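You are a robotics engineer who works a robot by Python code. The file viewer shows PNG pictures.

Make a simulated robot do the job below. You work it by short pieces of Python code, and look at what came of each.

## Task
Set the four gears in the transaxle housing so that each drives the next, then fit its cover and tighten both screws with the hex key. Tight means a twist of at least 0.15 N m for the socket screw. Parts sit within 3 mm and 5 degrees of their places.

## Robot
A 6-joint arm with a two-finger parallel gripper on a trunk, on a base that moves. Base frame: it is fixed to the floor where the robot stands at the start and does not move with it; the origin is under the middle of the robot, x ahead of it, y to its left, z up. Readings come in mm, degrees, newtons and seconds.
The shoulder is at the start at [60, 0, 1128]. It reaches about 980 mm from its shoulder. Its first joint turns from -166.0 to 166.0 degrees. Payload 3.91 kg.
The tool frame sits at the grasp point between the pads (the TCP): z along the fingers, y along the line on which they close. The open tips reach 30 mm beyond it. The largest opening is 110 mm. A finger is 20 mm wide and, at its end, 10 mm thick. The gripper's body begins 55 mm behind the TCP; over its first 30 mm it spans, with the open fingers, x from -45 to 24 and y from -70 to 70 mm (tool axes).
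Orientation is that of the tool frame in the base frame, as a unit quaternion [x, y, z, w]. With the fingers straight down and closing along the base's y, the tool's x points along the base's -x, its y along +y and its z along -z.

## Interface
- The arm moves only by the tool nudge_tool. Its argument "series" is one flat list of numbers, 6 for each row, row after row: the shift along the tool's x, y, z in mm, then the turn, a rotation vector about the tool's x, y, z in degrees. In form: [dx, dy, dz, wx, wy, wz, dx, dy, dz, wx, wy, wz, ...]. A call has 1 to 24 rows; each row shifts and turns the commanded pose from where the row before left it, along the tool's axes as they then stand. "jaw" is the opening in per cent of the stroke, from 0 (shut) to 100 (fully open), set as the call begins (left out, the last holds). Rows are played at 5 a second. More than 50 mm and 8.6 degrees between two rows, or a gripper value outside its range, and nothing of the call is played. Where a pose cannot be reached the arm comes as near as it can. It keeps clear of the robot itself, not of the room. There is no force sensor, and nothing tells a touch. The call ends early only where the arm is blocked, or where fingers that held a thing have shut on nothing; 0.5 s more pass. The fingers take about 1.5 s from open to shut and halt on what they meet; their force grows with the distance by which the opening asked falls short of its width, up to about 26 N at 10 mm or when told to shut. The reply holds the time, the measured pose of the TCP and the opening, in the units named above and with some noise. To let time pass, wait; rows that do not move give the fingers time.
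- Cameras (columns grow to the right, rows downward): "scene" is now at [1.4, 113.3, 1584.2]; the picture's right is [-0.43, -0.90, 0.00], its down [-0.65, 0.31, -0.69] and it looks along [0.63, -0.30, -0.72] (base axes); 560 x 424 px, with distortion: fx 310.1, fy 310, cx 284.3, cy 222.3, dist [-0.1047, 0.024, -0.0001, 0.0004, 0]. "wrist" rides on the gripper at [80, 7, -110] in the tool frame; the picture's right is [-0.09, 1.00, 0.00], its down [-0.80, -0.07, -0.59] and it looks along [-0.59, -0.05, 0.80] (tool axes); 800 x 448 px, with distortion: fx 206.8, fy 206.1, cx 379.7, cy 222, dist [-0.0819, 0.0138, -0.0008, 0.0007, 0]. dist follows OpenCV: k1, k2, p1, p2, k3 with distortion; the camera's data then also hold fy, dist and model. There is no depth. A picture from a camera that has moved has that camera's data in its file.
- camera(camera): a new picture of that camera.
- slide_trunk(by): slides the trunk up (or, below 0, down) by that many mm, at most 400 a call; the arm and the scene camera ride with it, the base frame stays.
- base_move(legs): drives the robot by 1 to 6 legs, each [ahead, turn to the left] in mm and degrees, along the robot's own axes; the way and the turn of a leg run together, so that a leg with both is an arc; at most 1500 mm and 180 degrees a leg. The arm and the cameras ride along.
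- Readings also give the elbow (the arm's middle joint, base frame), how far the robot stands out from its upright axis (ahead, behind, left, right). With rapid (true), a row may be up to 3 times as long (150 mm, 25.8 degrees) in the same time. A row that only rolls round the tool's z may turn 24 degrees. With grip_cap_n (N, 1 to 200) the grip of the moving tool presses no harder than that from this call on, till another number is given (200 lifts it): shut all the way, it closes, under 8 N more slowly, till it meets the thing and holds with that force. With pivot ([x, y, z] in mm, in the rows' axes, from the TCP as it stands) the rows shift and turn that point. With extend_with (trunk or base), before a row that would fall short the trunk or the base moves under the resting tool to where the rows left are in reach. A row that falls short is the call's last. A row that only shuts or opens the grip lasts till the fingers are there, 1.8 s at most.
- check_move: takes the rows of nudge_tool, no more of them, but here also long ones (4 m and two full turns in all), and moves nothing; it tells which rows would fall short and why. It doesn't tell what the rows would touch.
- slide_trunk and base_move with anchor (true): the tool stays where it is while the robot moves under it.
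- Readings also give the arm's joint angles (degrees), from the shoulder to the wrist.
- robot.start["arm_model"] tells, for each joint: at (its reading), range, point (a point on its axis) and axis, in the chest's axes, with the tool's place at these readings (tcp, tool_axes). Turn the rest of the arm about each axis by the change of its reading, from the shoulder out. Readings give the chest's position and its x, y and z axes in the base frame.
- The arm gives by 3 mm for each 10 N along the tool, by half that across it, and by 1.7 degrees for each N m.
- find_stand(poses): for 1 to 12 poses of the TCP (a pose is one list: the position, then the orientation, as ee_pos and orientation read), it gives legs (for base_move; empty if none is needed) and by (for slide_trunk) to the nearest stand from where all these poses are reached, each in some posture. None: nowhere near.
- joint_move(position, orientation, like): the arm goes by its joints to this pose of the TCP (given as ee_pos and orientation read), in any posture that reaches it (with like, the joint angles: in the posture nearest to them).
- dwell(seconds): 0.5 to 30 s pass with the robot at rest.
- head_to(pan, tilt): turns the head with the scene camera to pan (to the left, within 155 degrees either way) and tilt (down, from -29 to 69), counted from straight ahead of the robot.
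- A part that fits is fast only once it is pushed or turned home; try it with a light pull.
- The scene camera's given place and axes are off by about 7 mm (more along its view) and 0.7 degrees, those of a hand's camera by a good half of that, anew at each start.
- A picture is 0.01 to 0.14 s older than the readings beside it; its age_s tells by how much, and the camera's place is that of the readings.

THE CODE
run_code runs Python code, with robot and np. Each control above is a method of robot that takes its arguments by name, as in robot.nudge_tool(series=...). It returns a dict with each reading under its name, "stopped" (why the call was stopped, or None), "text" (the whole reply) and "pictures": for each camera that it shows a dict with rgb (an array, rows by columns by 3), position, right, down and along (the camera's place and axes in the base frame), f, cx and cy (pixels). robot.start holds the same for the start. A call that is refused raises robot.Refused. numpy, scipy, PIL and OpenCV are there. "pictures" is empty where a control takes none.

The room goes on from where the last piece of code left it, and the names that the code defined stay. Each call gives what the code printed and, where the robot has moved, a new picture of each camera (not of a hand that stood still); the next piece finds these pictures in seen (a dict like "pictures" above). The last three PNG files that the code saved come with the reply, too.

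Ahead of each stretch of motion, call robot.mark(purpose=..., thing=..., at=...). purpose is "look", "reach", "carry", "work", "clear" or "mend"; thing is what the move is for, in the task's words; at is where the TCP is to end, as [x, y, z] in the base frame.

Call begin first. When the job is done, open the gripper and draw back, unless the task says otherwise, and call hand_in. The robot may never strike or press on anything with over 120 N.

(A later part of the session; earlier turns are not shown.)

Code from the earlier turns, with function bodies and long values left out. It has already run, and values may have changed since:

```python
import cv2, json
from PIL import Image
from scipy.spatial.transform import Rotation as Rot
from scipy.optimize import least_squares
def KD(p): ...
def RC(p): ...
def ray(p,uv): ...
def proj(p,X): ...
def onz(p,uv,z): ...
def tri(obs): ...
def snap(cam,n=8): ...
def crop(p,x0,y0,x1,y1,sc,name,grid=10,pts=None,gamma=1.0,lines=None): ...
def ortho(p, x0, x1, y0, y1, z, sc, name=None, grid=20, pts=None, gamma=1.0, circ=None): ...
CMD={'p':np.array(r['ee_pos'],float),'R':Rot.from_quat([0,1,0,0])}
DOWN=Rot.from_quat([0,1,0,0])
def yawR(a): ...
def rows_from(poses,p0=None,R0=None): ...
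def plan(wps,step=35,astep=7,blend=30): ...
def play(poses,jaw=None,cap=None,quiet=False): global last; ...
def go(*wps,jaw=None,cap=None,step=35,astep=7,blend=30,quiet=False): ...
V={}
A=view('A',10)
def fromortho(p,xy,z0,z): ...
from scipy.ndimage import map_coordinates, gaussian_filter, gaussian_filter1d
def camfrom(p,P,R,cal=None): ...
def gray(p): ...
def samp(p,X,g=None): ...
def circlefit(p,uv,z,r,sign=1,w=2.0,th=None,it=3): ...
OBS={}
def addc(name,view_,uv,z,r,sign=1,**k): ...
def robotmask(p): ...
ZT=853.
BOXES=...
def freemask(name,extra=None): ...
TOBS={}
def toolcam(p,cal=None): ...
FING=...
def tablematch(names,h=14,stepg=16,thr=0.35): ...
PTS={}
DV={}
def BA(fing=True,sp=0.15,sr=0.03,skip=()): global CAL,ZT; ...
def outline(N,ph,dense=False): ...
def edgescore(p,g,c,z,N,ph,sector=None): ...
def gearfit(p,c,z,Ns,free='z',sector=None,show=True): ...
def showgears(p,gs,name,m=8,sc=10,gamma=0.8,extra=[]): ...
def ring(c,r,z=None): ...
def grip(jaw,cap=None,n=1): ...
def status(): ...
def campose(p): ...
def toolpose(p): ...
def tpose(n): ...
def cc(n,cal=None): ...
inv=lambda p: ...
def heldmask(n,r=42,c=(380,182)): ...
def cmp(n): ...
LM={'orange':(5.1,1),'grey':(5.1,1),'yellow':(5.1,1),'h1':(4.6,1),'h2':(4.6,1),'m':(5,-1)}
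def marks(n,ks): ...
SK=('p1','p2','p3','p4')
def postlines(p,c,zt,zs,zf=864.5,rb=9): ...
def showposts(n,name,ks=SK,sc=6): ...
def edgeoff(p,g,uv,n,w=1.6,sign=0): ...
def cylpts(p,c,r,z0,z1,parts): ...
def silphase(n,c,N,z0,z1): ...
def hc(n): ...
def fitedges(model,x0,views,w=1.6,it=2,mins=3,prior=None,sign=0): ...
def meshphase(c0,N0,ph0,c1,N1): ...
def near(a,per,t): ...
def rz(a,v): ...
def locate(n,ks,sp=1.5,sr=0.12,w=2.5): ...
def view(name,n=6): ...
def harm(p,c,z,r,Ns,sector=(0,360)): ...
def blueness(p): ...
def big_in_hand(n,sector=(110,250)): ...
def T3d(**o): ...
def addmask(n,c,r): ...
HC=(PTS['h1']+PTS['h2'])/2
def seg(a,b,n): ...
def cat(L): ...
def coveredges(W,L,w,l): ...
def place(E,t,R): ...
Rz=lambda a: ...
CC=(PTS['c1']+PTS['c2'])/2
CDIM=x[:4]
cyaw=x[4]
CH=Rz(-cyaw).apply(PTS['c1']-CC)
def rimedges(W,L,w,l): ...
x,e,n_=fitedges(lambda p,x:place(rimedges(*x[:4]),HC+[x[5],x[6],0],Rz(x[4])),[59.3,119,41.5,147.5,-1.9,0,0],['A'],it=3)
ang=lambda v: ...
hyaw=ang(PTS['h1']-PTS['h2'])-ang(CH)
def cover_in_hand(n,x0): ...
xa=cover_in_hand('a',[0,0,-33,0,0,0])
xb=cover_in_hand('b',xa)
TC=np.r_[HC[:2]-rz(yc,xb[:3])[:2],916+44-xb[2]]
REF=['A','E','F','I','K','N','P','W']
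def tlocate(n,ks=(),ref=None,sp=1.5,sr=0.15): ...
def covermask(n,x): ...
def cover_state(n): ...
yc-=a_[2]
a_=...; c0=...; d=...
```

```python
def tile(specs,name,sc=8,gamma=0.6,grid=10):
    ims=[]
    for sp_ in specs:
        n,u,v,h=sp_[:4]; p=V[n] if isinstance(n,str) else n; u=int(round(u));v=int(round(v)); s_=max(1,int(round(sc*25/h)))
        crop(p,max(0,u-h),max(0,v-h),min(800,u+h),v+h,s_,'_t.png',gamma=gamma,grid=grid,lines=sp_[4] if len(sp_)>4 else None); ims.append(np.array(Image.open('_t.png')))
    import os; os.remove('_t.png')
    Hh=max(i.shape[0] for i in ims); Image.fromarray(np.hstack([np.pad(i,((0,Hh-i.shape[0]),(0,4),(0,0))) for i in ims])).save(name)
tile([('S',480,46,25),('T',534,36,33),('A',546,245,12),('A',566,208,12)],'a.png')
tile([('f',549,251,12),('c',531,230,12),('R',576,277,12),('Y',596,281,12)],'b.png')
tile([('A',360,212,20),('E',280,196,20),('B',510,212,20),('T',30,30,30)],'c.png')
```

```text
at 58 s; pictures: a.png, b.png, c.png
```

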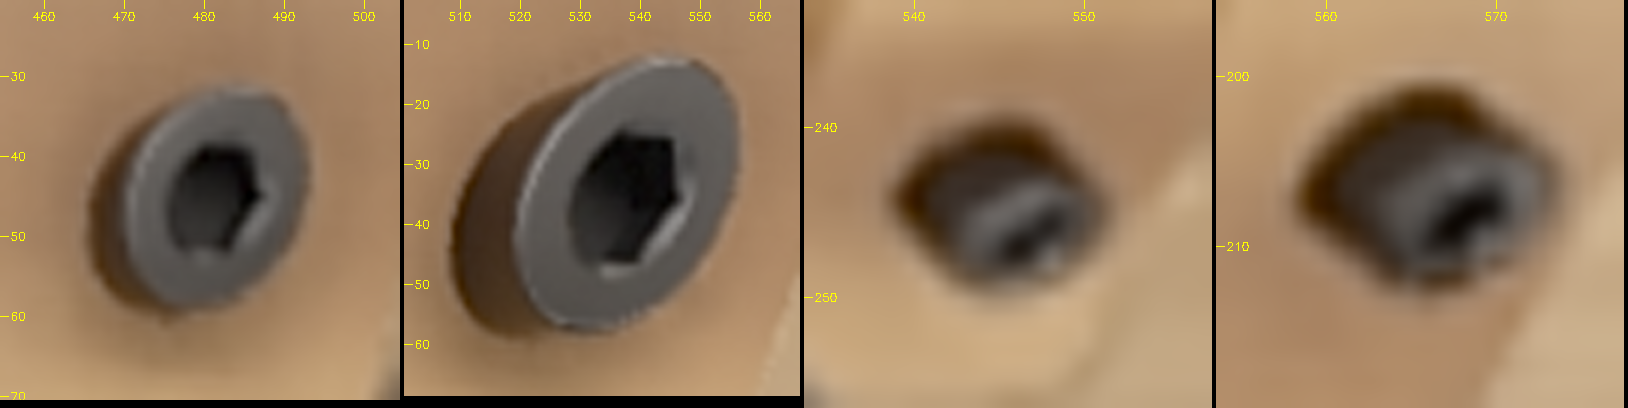

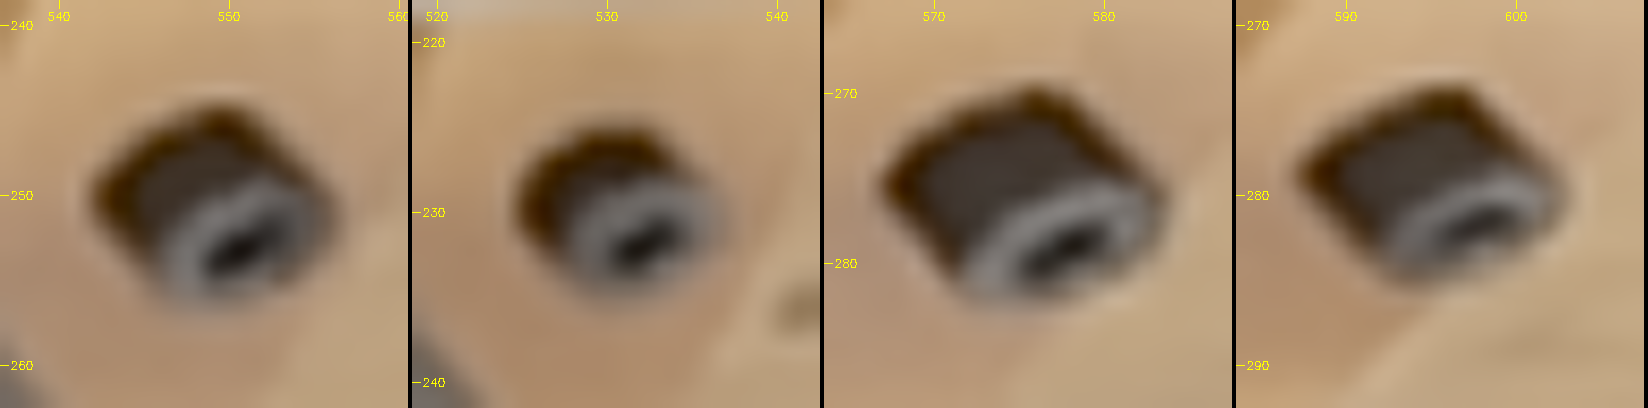

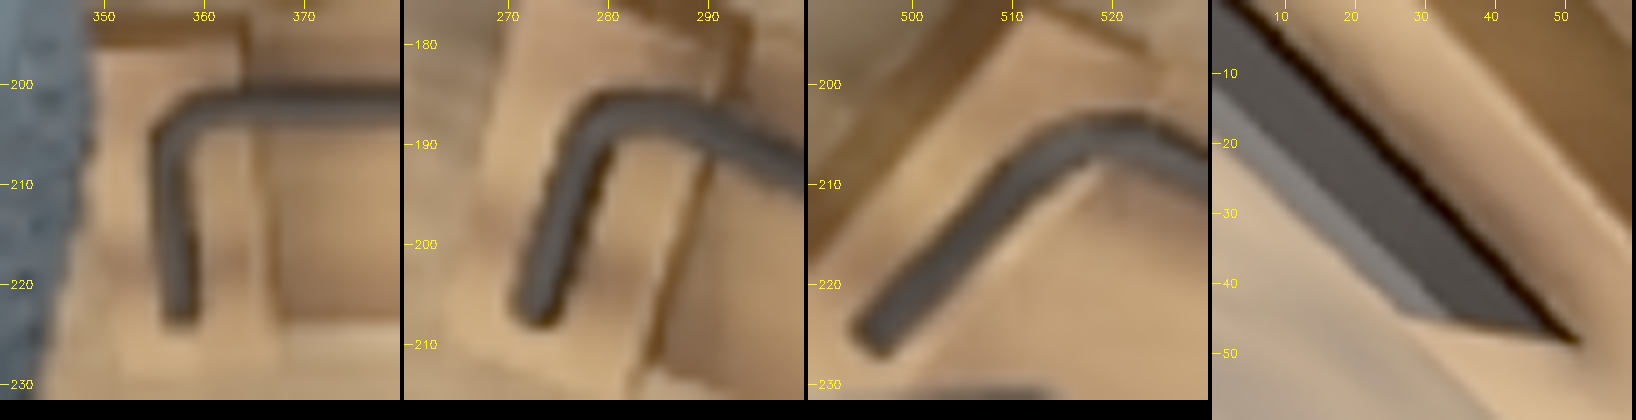

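```python
sb=T3d(S=(481.5,45.3),T=(537.8,35.5),A=(546.6,246.6))
sa=T3d(A=(568.2,208),f=(550.7,253),c=(532.4,231.6),R=(577.5,278.8))
print(circlefit(blueness(cc('T')),proj(cc('T'),sb)[0],sb[2],6.5,-1,w=1))
print('block top',T3d(S=(497,94.5),T=(545,109.5)))
print('short tip');ks=T3d(A=(357.7,223.6),E=(272,207.6),B=(495.3,226))
print('long tip');kl=T3d(A=(456.7,201),E=(383,230.7),B=(588,239.3))
print('stand');T3d(A=(364,196.5),E=(290,181),B=(521.5,198.5))
ortho(cc('E'),645,725,-270,-90,ks[2],8,'a.png',grid=10,gamma=0.7);ortho(cc('B'),645,725,-270,-90,ks[2],8,'b.png',grid=10,gamma=0.7)
crop(V['S'],60,0,560,110,3,'c.png',grid=20)
```

```text
[727.27   9.1  924.98] [array([ 0.1, -0. ]), array([-0.8,  0.3]), array([0.2, 0. ])]
[667.17  11.11 924.98] [array([-0.1,  0.3]), array([ 0.4, -0.2]), array([-0.5, -0. ]), array([0.3, 0. ])]
(array([536.72,  35.92]), array([727.31,   9.  , 924.98]), np.float64(6.278735505621587), np.float64(0.05358456877630147))
[753.47  28.57 914.14] [array([-0.,  0.]), array([ 0., -0.])]
block top [753.47  28.57 914.14]
short tip
[ 706.64 -242.71  872.86] [array([-0.1,  0.2]), array([ 0.3, -0.4]), array([0. , 0.3])]
long tip
[ 679.29 -103.06  873.27] [array([-0.3, -0.1]), array([0.3, 0.1]), array([-0. ,  0.1])]
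stand
[ 666.76 -230.24  863.72] [array([-1.3, -0.2]), array([1.4, 0.2]), array([0. , 0.7])]
at 58 s; pictures: a.png, b.png, c.png
```

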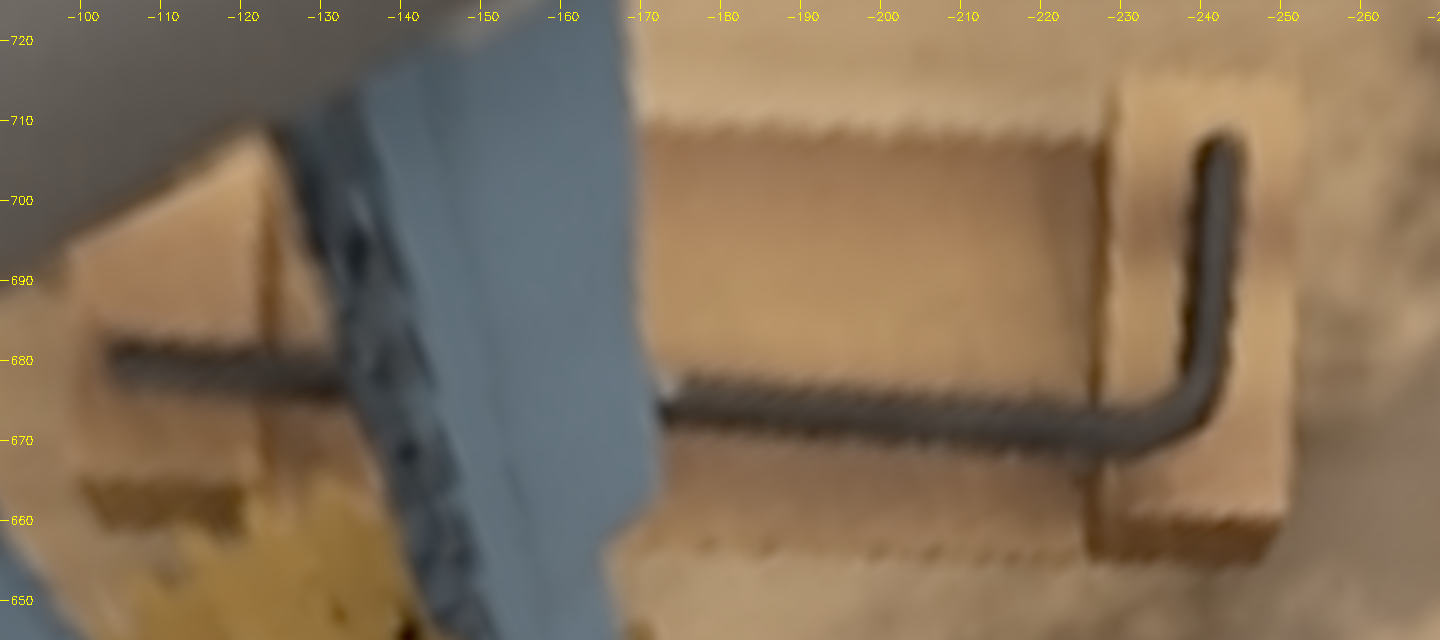

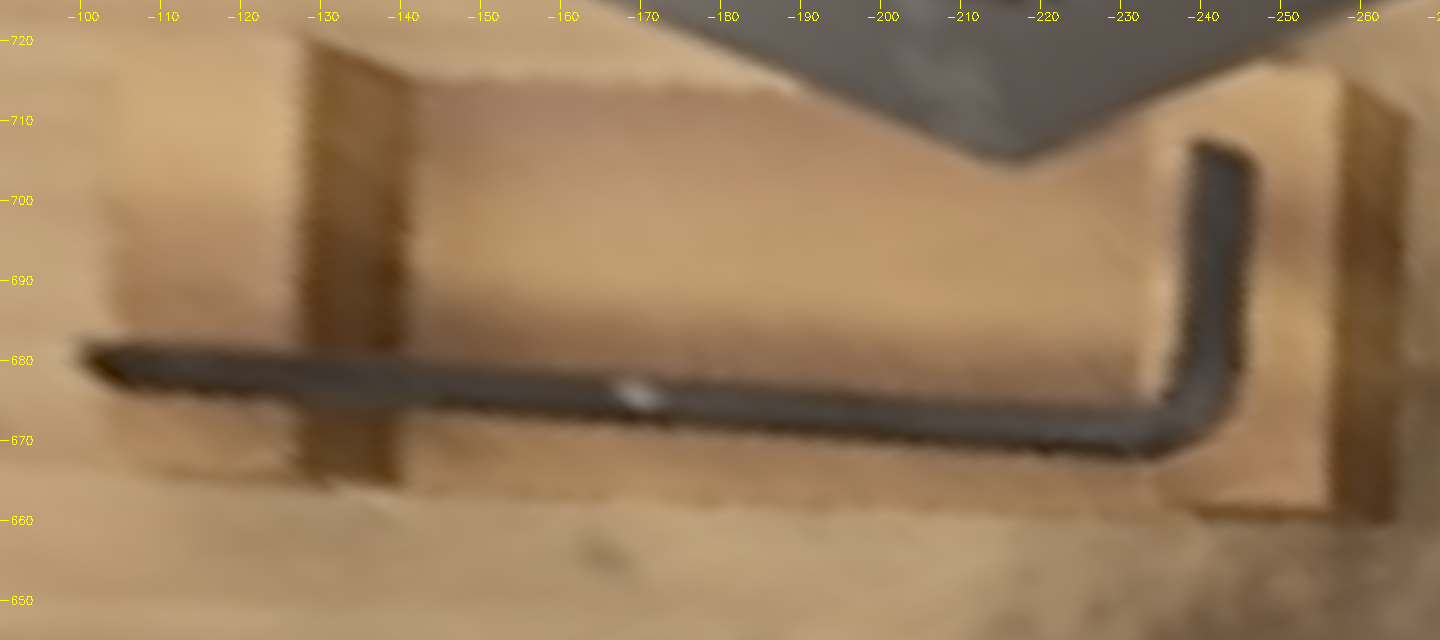

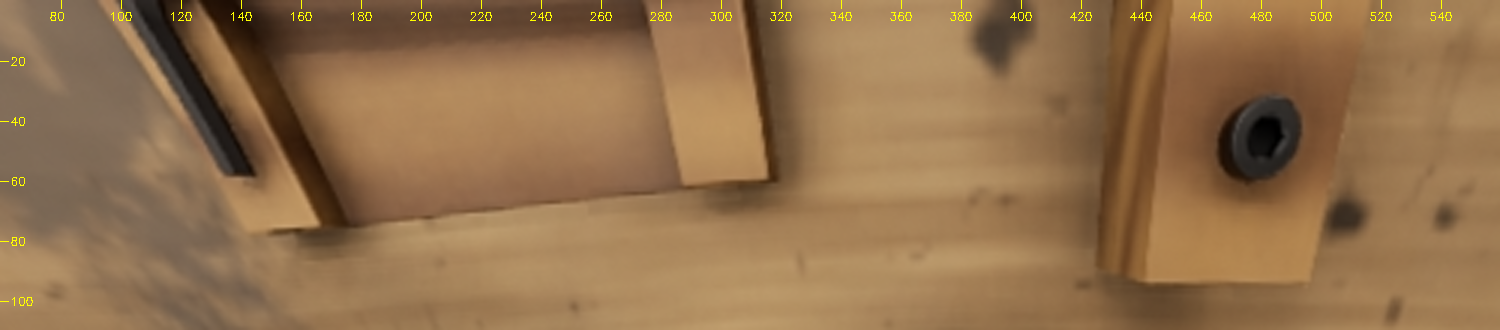

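```python
PTS['sa']=sa;PTS['sb']=sb
BOXES.pop('cover');BOXES['housing']=(462,630,-335,-28,85)
robot.mark(purpose='clear',thing='cover',at=[552,-180,1010])
play([(CMD['p']+[0,0,3],CMD['R'])]+[(CMD['p']+[0,0,4],CMD['R'])]*2+[(CMD['p']+[0,0,z],CMD['R']) for z in (12,26,38)],jaw=90)
view('g');tlocate_=None
for k,h in (('k1','h1'),('k2','h2')): PTS[k]=PTS[h]+[0,0,44];LM[k]=(4.6,1)
P,R=locate('g',['k1','k2'])
robot.mark(purpose='reach',thing='first socket screw',at=[sa[0],sa[1],949])
go(([610,-80,1012],),([sa[0]-3,sa[1]-5,1000],yawR(20)),([sa[0],sa[1],962],),step=40,blend=25,jaw=26)
view('h');crop(V['h'],320,130,440,230,10,'a.png',gamma=0.7)
def head(p,c,z,r=6.5,th=None,w=1.5): return circlefit(blueness(p),proj(p,c)[0],z,r,-1,w=w,th=th)
print(head(cc('h'),sa,925,w=2.5),tpose('h')[0])
```

```text
t 59.4 cmd [ 551.9  -179.61 1009.32] err [-0.6   0.81  0.58] rot [0.   0.   0.09] open 98.7 q [28.2, 15.6, 0.0, 130.9, -0.1, 33.6, -26.3]
res [-0.01 -0.    0.01  0.01]
g cam [-1.87  0.21  1.19] [0.03 0.2  0.19] ee [-0.6   0.81  0.58] vis [0.1  0.2  0.45] [0.   0.09 0.16]
t 61.7 cmd [667.17  11.11 962.  ] err [0.13 0.79 2.3 ] rot [ 0.09  0.13 -0.19] open 28.8 q [-1.4, 28.1, 0.0, 119.9, 0.2, 32.1, -18.5]
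(array([379.38, 184.71]), array([667.17,  11.55, 925.  ]), np.float64(5.715792609423992), np.float64(0.2531048979845947)) [667.52  11.73 963.71]
at 62 s; pictures: scene, wrist, a.png
```

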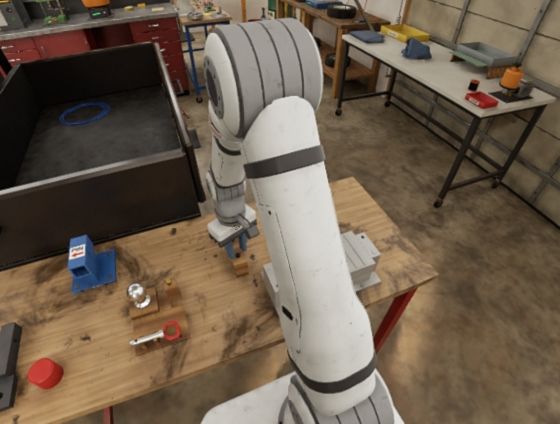

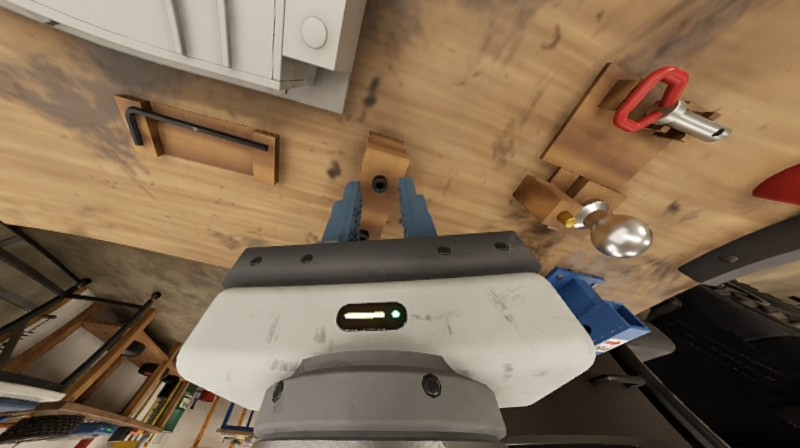

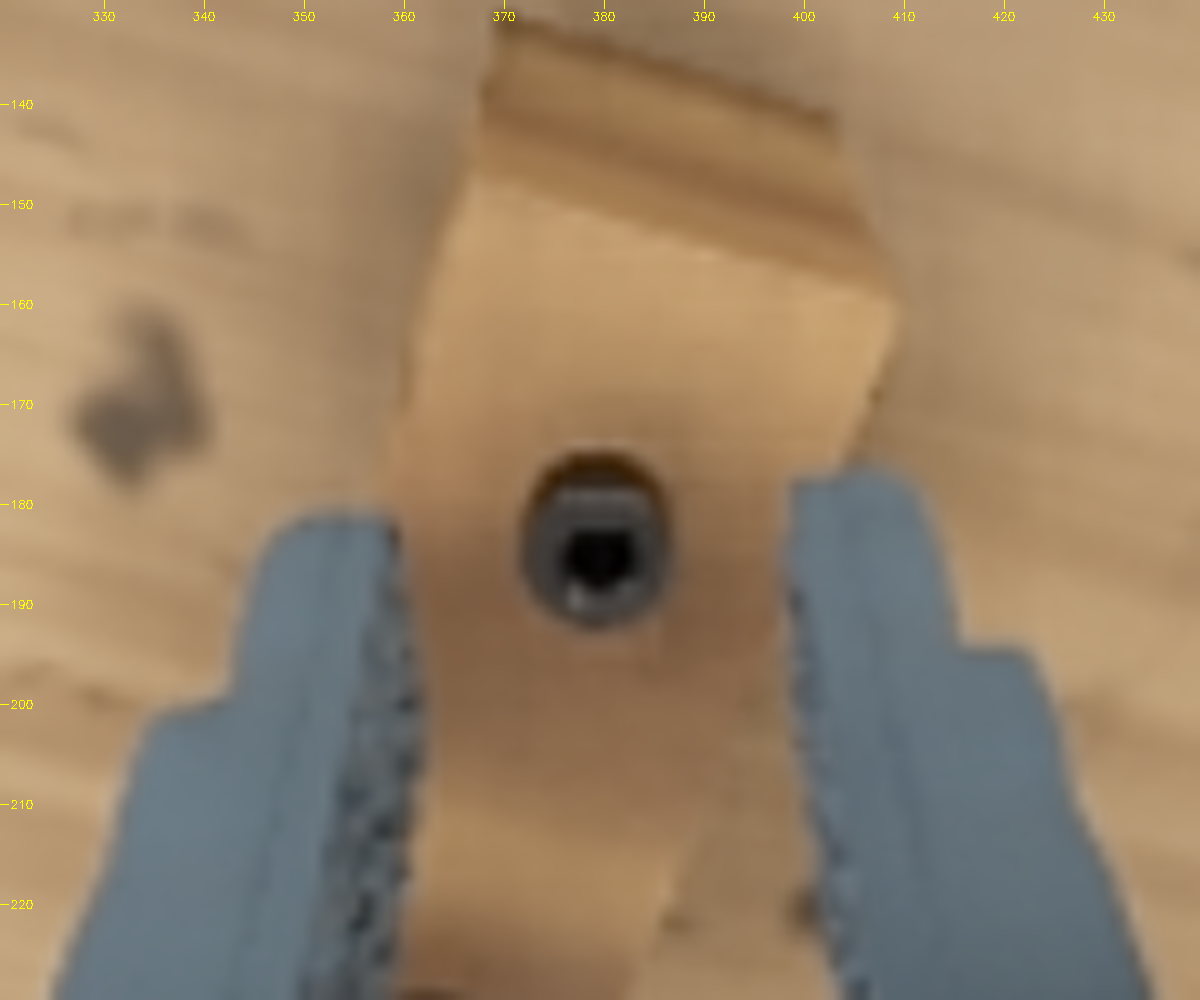

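```python
REF=['A','E','F','I','K','N','P','W','S','T']
P,R=tlocate('h')
T3d(h=(409.7,159.3),A=(587,185.5));T3d(h=(367,147),A=(556,187))
def head(p,c,z,r=6.4,w=1.5,span=95):
    a=ang(np.array(c)-p['position']); u,cc_,rr,e=circlefit(p,proj(p,c)[0],z,r,1,w=w,th=np.arange(a-span,a+span+1,5)); return u,cc_,rr,e
u,c,rr,e=head(cc('h'),sa,925);print(c,rr,e,P)
sa=T3d(A=(568.2,208),f=(550.7,253),c=(532.4,231.6),R=(577.5,278.8),h=u)
tgt=CMD['p']+np.r_[c[:2],949.2]-P;print(tgt)
go((tgt,),step=8)
view('i');P,R=tlocate('i');print(P,head(cc('i'),c,925))
crop(V['i'],320,130,440,230,10,'a.png',gamma=0.7)
```

```text
32 pts rms px 0.1 sd [0.21 0.13 0.15 0.04 0.1  0.01]
h cam [0.56 0.45 1.11] [ 0.09  0.16 -0.13] ee [0.13 0.79 2.3 ] vis [-0.21  0.13  1.34] [ 0.07  0.15 -0.22]
[643.02  29.64 916.45] [array([-0.4,  0.6]), array([ 0.3, -0.4])]
[643.22  -5.67 914.31] [array([-0.6,  1. ]), array([ 0.4, -0.8])]
[667.68  11.06 925.  ] 5.9660782324669945 0.11015140181408523 [666.97  11.24 963.34]
[667.37  11.2  924.89] [array([-0.1,  0.3]), array([ 0.4, -0.1]), array([-0.5,  0.1]), array([0.2, 0.1]), array([ 0.3, -0.3])]
[667.88  10.93 947.86]
t 62.6 cmd [667.88  10.93 947.86] err [-0.68  0.47  0.74] rot [ 0.11  0.02 -0.19] open 28.4 q [-1.3, 29.8, 0.0, 120.1, 0.2, 30.1, -18.7]
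24 pts rms px 0.11 sd [0.23 0.13 0.17 0.04 0.13 0.02]
i cam [-0.75 -0.24  3.47] [ 0.15  0.01 -0.19] ee [-0.68  0.47  0.74] vis [-1.1  -0.31  2.19] [ 0.13  0.03 -0.24]
[666.78  10.62 950.05] (array([379.4, 194.1]), array([667.71,  10.83, 925.  ]), np.float64(5.862387598007412), np.float64(0.1007919155343524))
at 63 s; pictures: scene, wrist, a.png
```

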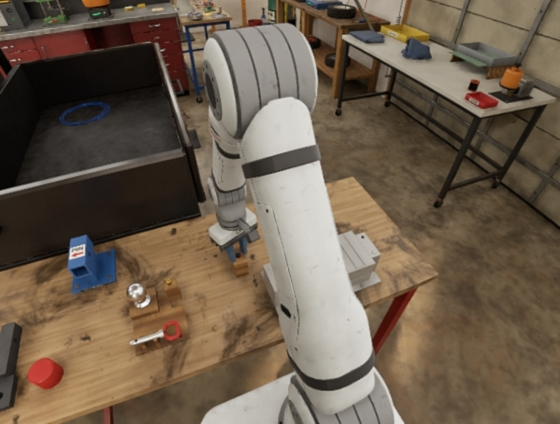

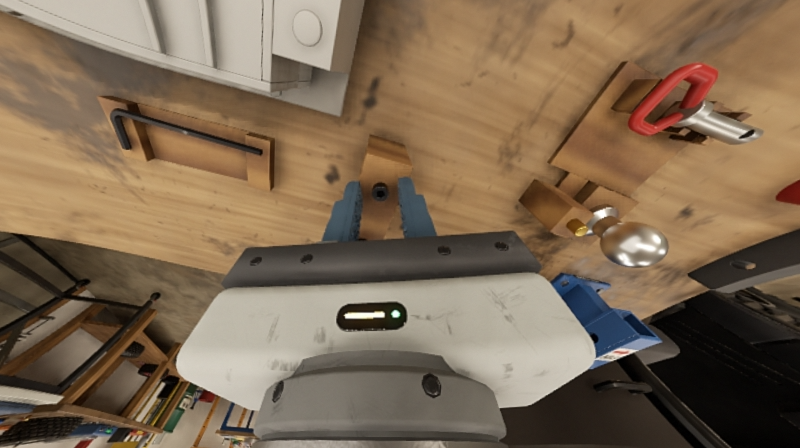

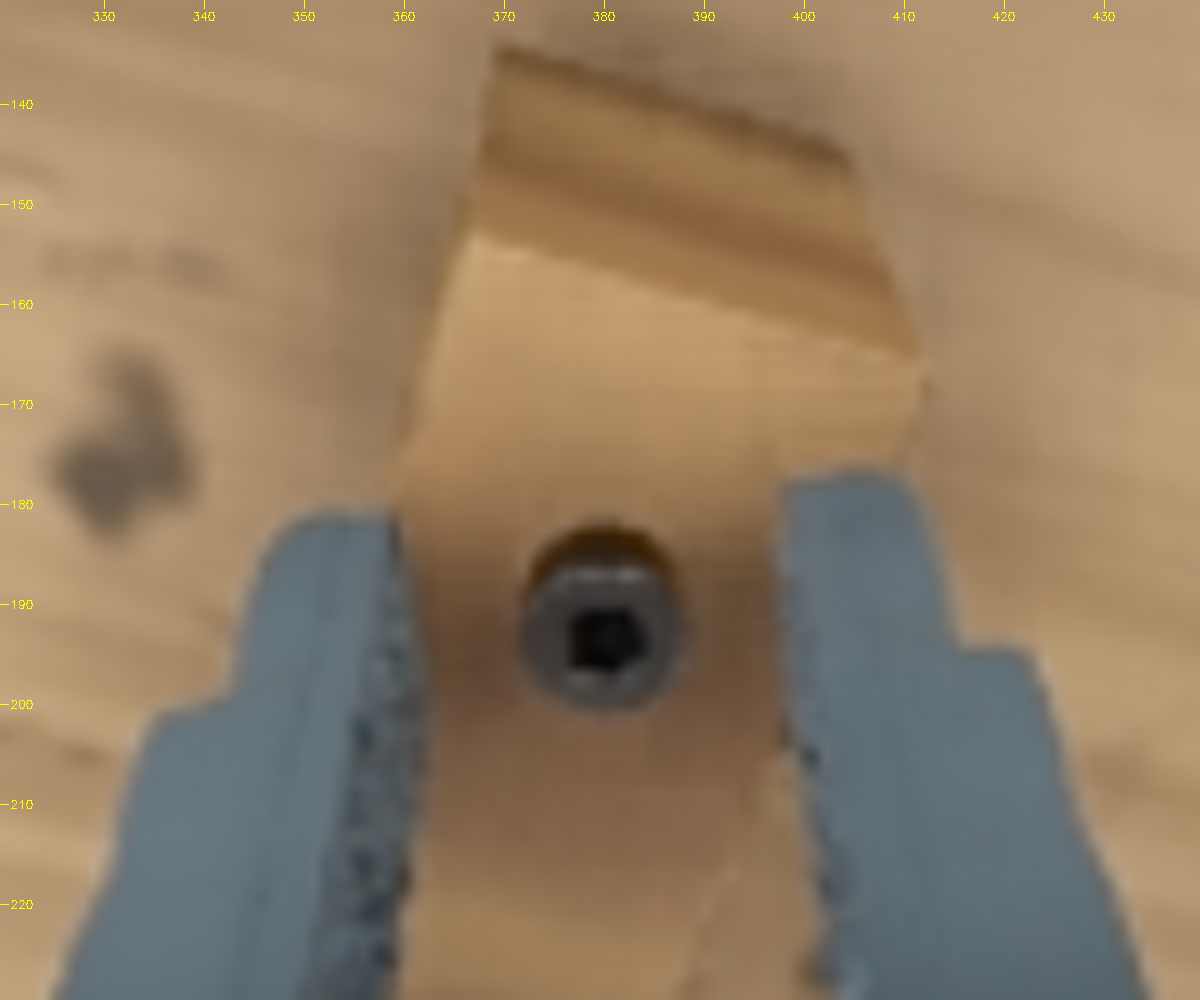

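```python
play([(CMD['p']+[0.4,0.4,-2],CMD['R'])])
grip(0)
view('j');P,R=tlocate('j');zs=925-P[2];print(P,zs)
crop(V['j'],340,140,420,220,10,'a.png',gamma=0.7)
if 9<last['opening']<14:
    robot.mark(purpose='carry',thing='first socket screw',at=[528,-44,980])
    go((CMD['p']+[0,0,72],),step=16)
    view('k');crop(V['k'],340,140,420,220,10,'b.png',gamma=0.7)
```

```text
t 63.2 cmd [668.28  11.33 945.86] err [-1.18  0.07  2.74] rot [ 0.02 -0.11  0.15] open 28.9 q [-1.4, 29.8, 0.0, 120.1, 0.0, 30.1, -18.8]
t 63.9 cmd [668.28  11.33 945.86] err [-1.48  0.47  2.74] rot [0.   0.   0.15] open 11.6 q [-1.4, 29.8, 0.0, 120.1, 0.1, 30.1, -18.7]
24 pts rms px 0.12 sd [0.23 0.13 0.17 0.04 0.13 0.02]
j cam [-0.59  0.23  3.9 ] [0.04 0.04 0.09] ee [-1.48  0.47  2.74] vis [-1.88 -0.2   4.17] [0.03 0.02 0.09]
[666.4   11.13 950.03] -25.030451000422204
t 65.8 cmd [ 668.28   11.33 1017.86] err [-2.88 -0.03  0.54] rot [0.   0.   0.15] open 11.6 q [-1.5, 22.0, 0.0, 118.5, 0.0, 39.5, -18.7]
at 66 s; pictures: scene, wrist, a.png, b.png
```

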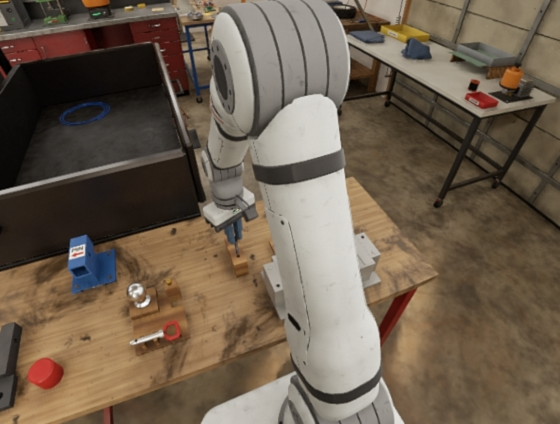

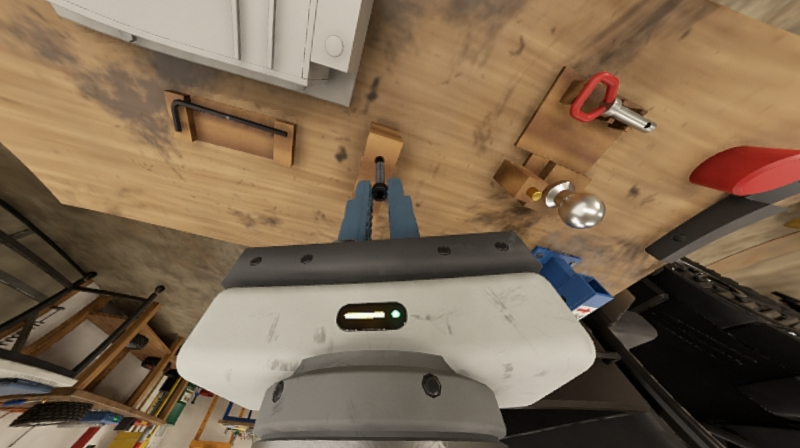

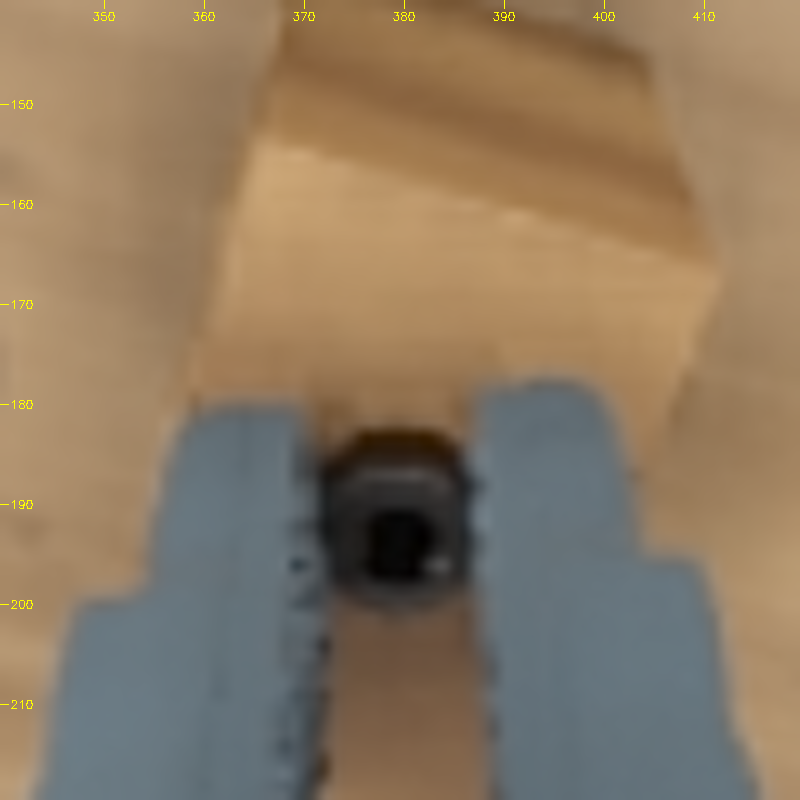

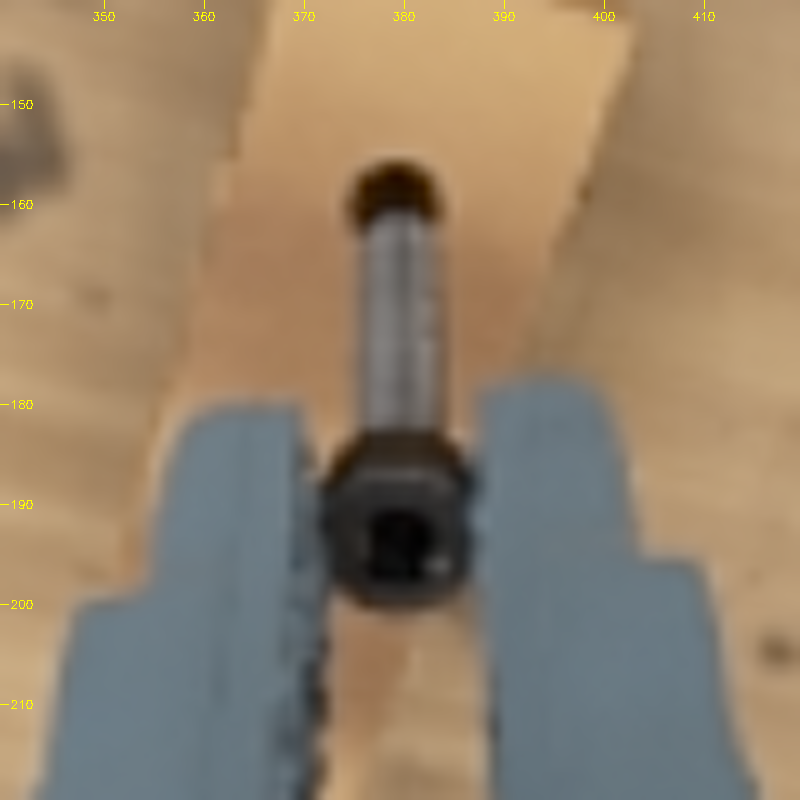

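```python
p=hc('k');u,c,rr,e=head(p,np.array([0,0,zs]),zs,span=50);print(c,rr)
u,c,rr,e=circlefit(p,(379.3,194),zs,3.2,1,w=1);print('socket',c,rr)
hx=np.array([1.0,-0.2,zs])
for Ls in (45,50,55,60): print(Ls,proj(p,hx+[-3.7,0,-8-Ls]))
def check(poses):
    r_=robot.check_move(series=[float(x) for x in np.round(rows_from(poses).ravel(),3)]);print(r_['text'])
k1=PTS['k1'];ys=150
Tt=k1+[0,0,5]-rz(ys,hx+[0,0,-58])
pl=plan([([640,0,1042],yawR(45)),(Tt+[0,0,14],yawR(ys-5)),(Tt+[0,0,3],yawR(ys))],step=40,astep=8.2,blend=20);print(len(pl))
check(pl[::2]+[(Tt+[0,0,-45],yawR(ys))]+[(Tt+[0,0,-45],yawR(ys-80*i)) for i in (1,2,3,4)])
play(pl)
view('l');crop(V['l'],340,130,420,210,10,'a.png',gamma=0.7)
```

```text
[  0.58  -0.08 -25.03] 6.415005190110817
socket [  1.    -0.17 -25.03] 3.176737285527366
45 [[379.31 164.49]]
50 [[379.34 162.66]]
55 [[379.36 160.9 ]]
60 [[379.39 159.21]]
18
every row is in reach
t 69.8 cmd [ 528.4   -44.92 1032.29] err [-0.7   0.42  0.91] rot [0.03 0.11 0.2 ] open 11.6 q [8.4, 5.2, 0.0, 140.5, 0.1, 34.4, -158.7]
at 70 s; pictures: scene, wrist, a.png
```

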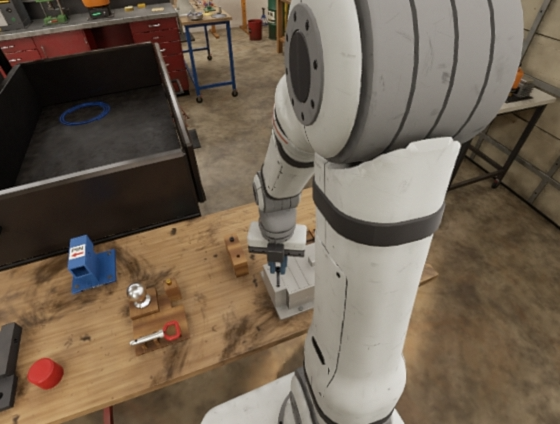

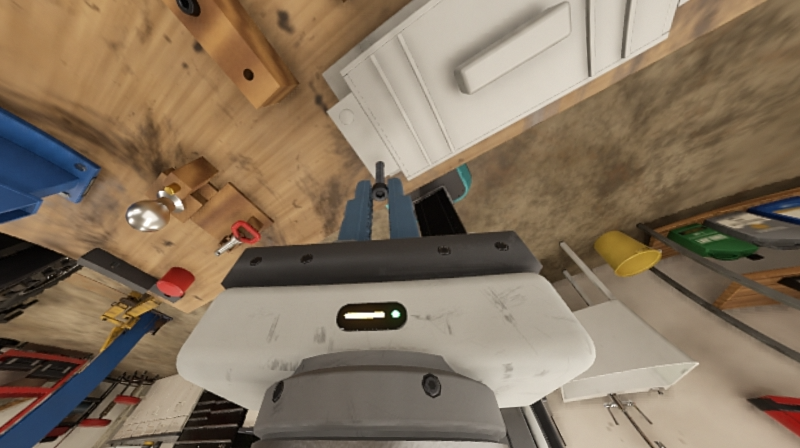

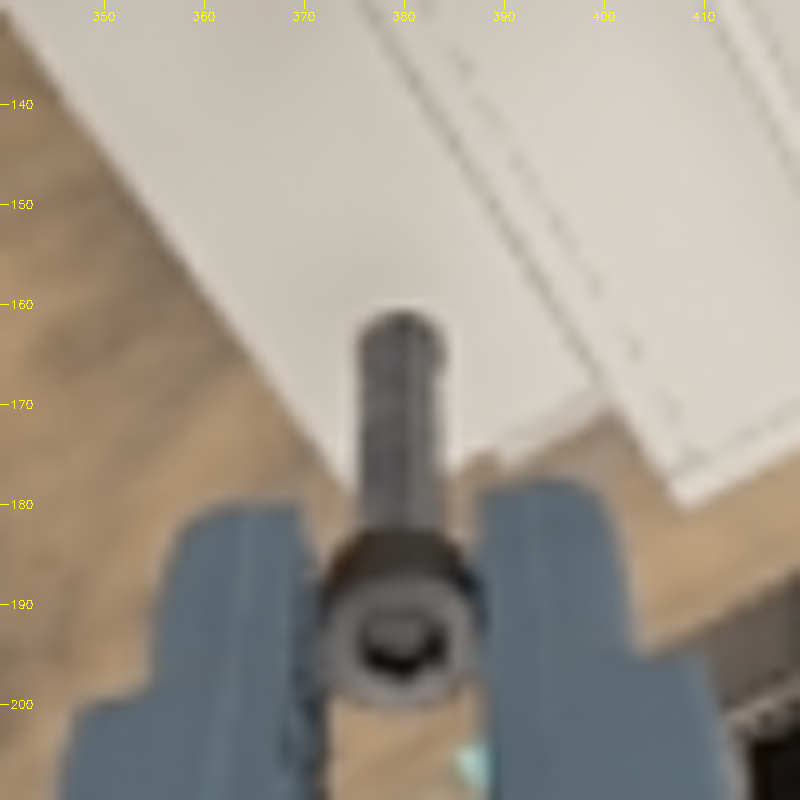

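```python
CT=HC+[0,0,44]
def coverall():
    W,L,w,l=CDIM
    return cat([seg((-W,-L,0),(-W,L,0),40),seg((W,-L,0),(W,L,0),40)]+[seg((a*w,b*(L+3),0),(a*w,b*l,0),8) for a in (1,-1) for b in (1,-1)]+[seg((-w,b*l,0),(w,b*l,0),22) for b in (1,-1)]+[seg((a*W,b*L,0),(a*(w+2),b*L,0),5) for a in (1,-1) for b in (1,-1)])
def clocate(n,ks=(),table=True,sp=1.5,sr=0.2,hide=None,show=None):
    import io,contextlib
    save=dict(TOBS); XE,TE=place(coverall(),CT,Rz(hyaw)); g=gray(V[n]); m=robotmask(V[n]); P,R=toolpose(V[n])
    if 'mask' in V[n]: m=m|V[n]['mask']
    for it in range(3):
        p=cc(n)
        if it<2:
            X=[];U=[]
            if table:
                with contextlib.redirect_stdout(io.StringIO()): tablematch(REF+[n],stepg=12)
                for o in TOBS.values():
                    if n in o: X.append(np.median([onz(cc(v),[u],ZT)[0] for v,u in o.items() if v!=n],0));U.append(o[n])
            wt=[1/0.35]*len(X)
            for k in ks: X.append(PTS[k]);U.append(circlefit(p,proj(p,PTS[k])[0],PTS[k][2],*LM[k])[0]);wt.append(1/0.1)
            wt=np.array(wt)[:,None];X=np.array(X).reshape(-1,3);U=np.array(U).reshape(-1,2)
        uv=proj(p,XE); t=proj(p,XE+0.1*TE)-uv; nn=np.c_[t[:,1],-t[:,0]]; nn/=np.linalg.norm(nn,axis=1)[:,None]
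        o,s_=edgeoff(p,g,uv,nn,2.5 if it==0 else 1.5); cz=(XE-p['position'])@RC(p)
        ok=(s_>5)&(uv[:,0]>3)&(uv[:,0]<796)&(uv[:,1]>3)&(uv[:,1]<444)&(cz[:,2]>0.4*np.linalg.norm(cz,axis=1)); ok&=m[np.clip(uv[:,1],0,447).astype(int),np.clip(uv[:,0],0,799).astype(int)]==0; ee=uv+nn*o[:,None]
        def F(e):
            c=camfrom(V[n],P+e[:3],Rot.from_rotvec(np.radians(e[3:]))*R)
            return np.r_[((proj(c,XE)-ee)*nn).sum(1)[ok]/0.3,((proj(c,X)-U)*wt).ravel(),e[:3]/sp,e[3:]/sr]
        f=least_squares(F,np.zeros(6),loss='soft_l1',f_scale=1.); DV[n]=f.x
    TOBS.clear();TOBS.update(save)
    print(ok.sum(),'edges med',np.median(abs(f.fun[:ok.sum()])*0.3).round(2),len(X),'pts med',np.median(abs(f.fun[ok.sum():-6])*0.35).round(2) if len(X) else '');cmp(n);return tpose(n)
m=np.zeros((448,800),np.uint8);m[155:205,370:390]=1;V['l']['mask']=m;SM=m
print(tlocate('l')[0]);P,R=clocate('l');print(P)
hx=np.array([0.8,-0.1,zs])
Q=R*DOWN.inv();print('tip - hole',P+Q.apply(hx+[0,0,-63])-k1)
def shank(n):
    p=hc(n);g=gray(p);o=[]
    for v in (168,172,176,180):
        us=np.arange(372,388,0.05);I=map_coordinates(g,[np.full_like(us,v),us],order=3);G=np.gradient(I)
        a=us[:160][G[:160].argmin()];b=us[160:][G[160:].argmax()];d=ray(p,[((a+b)/2,v)])[0];X=p['position']+d*(hx[0]-p['position'][0])/d[0];o.append(np.r_[X[1:],b-a])
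    print(np.array(o).T)
shank('l')
p=cc('l');crop(V['l'],360,145,400,185,20,'a.png',gamma=0.7,lines=[proj(p,ring(k1,4.55)),proj(hc('l'),ring(hx+[0,0,-63],3.9))])
SC=snap('scene',8);crop(SC,255,245,305,305,16,'b.png')
```

```text
39 pts rms px 0.07 sd [0.5  0.49 0.62 0.14 0.13 0.09]
l cam [-0.32  0.4   0.17] [0.02 0.12 0.25] ee [-0.7   0.42  0.91] vis [ 0.79 -1.68  1.08] [0.03 0.08 0.28]
[ 529.19  -46.6  1033.38]
96 edges med 0.15 26 pts med 0.07
l cam [-0.32  0.4   0.17] [0.02 0.12 0.25] ee [-0.7   0.42  0.91] vis [ 2.41 -1.49  1.1 ] [0.02 0.52 0.37]
[ 530.81  -46.42 1033.39]
tip - hole [ 1.73 -1.66  4.11]
[[ -0.67  -0.04  -0.01   0.15]
 [-77.89 -67.8  -58.62 -50.12]
 [  7.5    8.8    8.8    9.1 ]]
at 70 s; pictures: a.png, b.png
```

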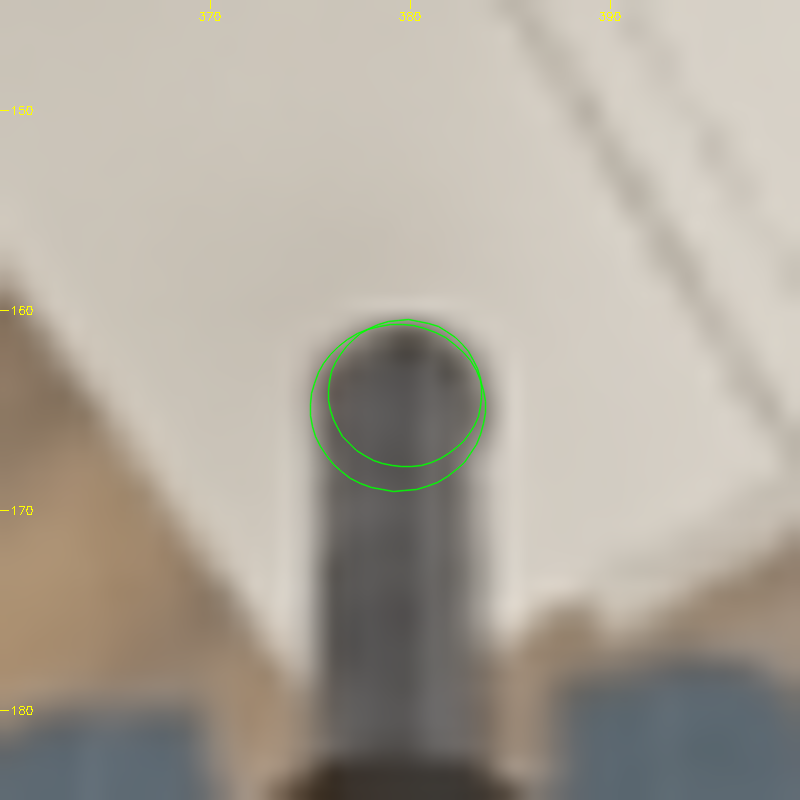

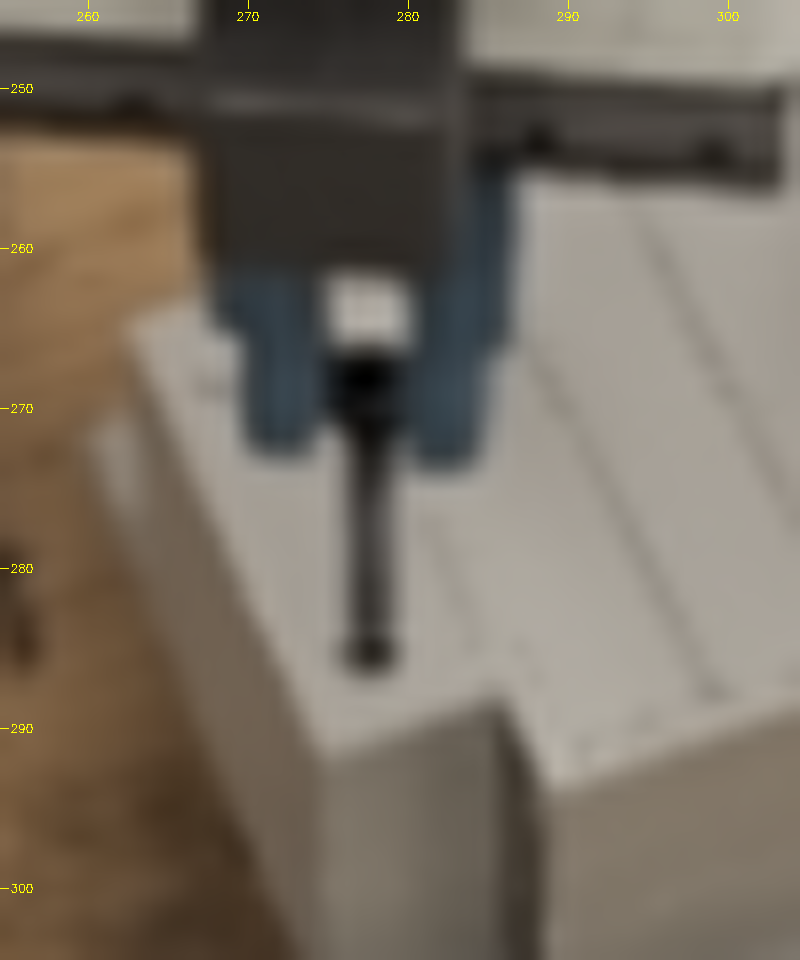

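```python
V['k']['mask']=SM
OBS['bh']={'l':circlefit(cc('l'),(248,75),917,4.5)[0],'k':circlefit(cc('k'),(379.3,160),917,4.5,th=np.arange(110,290,5))[0]}
OBS['sb']={n:head(cc(n),sb,925)[0] for n in ('S','T')}
for k in ('k1','k2'):
    OBS[k]['f']=circlefit(cc('f'),proj(cc('f'),PTS[k])[0],PTS[k][2],4.6)[0]
print(proj(cc('k'),PTS['k2']),proj(cc('l'),PTS['k2']))
OBS['k2']['k']=circlefit(cc('k'),proj(cc('k'),PTS['k2'])[0],PTS['k2'][2],4.6,w=3)[0]
MAPV=['W1','A','B','C','E','F','I','K','N','P','W','S','T','f','h','k','l']
tablematch(MAPV)
BA(False,sp=0.7,sr=0.1,skip=SK)
f=least_squares(lambda x:(proj(toolcam(A),np.array([a for a,b in FING])*[x[3]/10,1,1]+x[:3])-np.array([b for a,b in FING])).ravel(),[0,0,0,10]);print('finger offset',f.x)
```

```text
[[-999.73 -692.9 ]] [[ 938.02 -384.63]]
145 {'W1': 48, 'A': 19, 'B': 7, 'C': 4, 'E': 16, 'F': 14, 'I': 25, 'K': 35, 'N': 14, 'P': 58, 'W': 49, 'S': 14, 'T': 9, 'f': 34, 'h': 54, 'k': 61, 'l': 24}
cal [ -4.86   0.05  -6.61  19.38  14.32  -4.44 856.89   9.5    0.  ] sd [2.88 1.44 4.24 0.51 0.67 0.43 5.33 2.02 0.7 ] cost 1005685.2320087412
A 25 rms 37.11 [ 0.26  0.05 -0.11  0.79 -1.11  0.38]
B 12 rms 60.29 [-0.03  0.16  0.1   1.35  0.52  0.19]
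C 6 rms 38.46 [-0.09 -0.09  0.04 -0.07  0.1   0.07]
E 21 rms 35.73 [-0.13  0.01 -0.02  0.18  0.41 -0.45]
F 17 rms 29.95 [-0.08 -0.08 -0.14 -0.28 -0.05  0.09]
G 3 rms 40.33 [-0.08  0.05  0.    0.12  0.28 -0.17]
H 3 rms 47.44 [-0.1   0.05  0.01  0.06  0.33 -0.17]
I 27 rms 16.82 [ 0.01 -0.37  0.29 -0.91  0.5   0.57]
K 39 rms 34.58 [ 0.38 -0.33 -0.34 -0.1  -1.17 -0.62]
L 4 rms 14.06 [ 0.03 -0.03 -0.02 -0.14 -0.13 -0.03]
M 4 rms 18.82 [ 0.   -0.06 -0.01 -0.29 -0.04 -0.02]
N 16 rms 38.23 [ 0.27 -0.59  0.46 -0.61  1.03  1.58]
P 61 rms 27.78 [ 0.19  0.02 -0.32  1.46 -0.78 -1.6 ]
Q 3 rms 10.58 [ 0.05 -0.04 -0.01 -0.08 -0.15  0.01]
R 3 rms 11.58 [ 0.04 -0.06 -0.01 -0.16 -0.12  0.02]
S 17 rms 32.35 [ 0.08  0.43  0.01  0.21 -0.85 -0.7 ]
T 11 rms 13.93 [-0.08 -0.45 -0.    0.19  0.74  0.76]
W 52 rms 28.03 [-0.    0.06  0.    0.13 -0.29 -0.83]
W1 53 rms 37.50 [ 0.3   0.11  0.19  0.68 -1.76  0.49]
X 3 rms 18.76 [ 0.04 -0.03  0.   -0.07 -0.16  0.02]
Y 3 rms 18.24 [ 0.03 -0.04 -0.   -0.11 -0.13  0.01]
a 2 rms 16.67 [ 0.04 -0.    0.02 -0.01  0.01 -0.02]
f 36 rms 158.93 [ -4.57   6.89  -6.93 -11.17 -13.21  -7.21]
g 2 rms 111.08 [ 2.4  -3.19  2.96  5.95  8.09  3.48]
h 54 rms 27.55 [ 0.   -0.11  0.14 -1.42 -0.58  0.64]
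k 63 rms 5799.40 [  1.19  -2.13   4.46 -24.25  17.01  10.74]
l 25 rms 84.45 [-0.16 -0.21 -0.01 -0.45  0.38 -0.31]
orange [531.31 -18.82 783.46]
grey [ 548.88 -469.33  878.23]
yellow [ 655.61 -447.31  938.35]
h1 [ 486.12 -120.25  885.42]
h2 [ 553.85 -387.21  910.32]
m [ 499.15 -154.    812.01]
c1 [ 764.33 -252.85  922.41]
c2 [ 778.61 -373.86 1011.9 ]
k1 [ 468.03 -124.29  993.32]
k2 [ 518.27 -125.69 1171.27]
bh [ 640.29  -29.39 1080.35]
sb [715.98 -39.97 971.89]
finger offset [ 36.33 -46.89  -1.8    8.32]
at 70 s; pictures: none, as the robot has not moved
```

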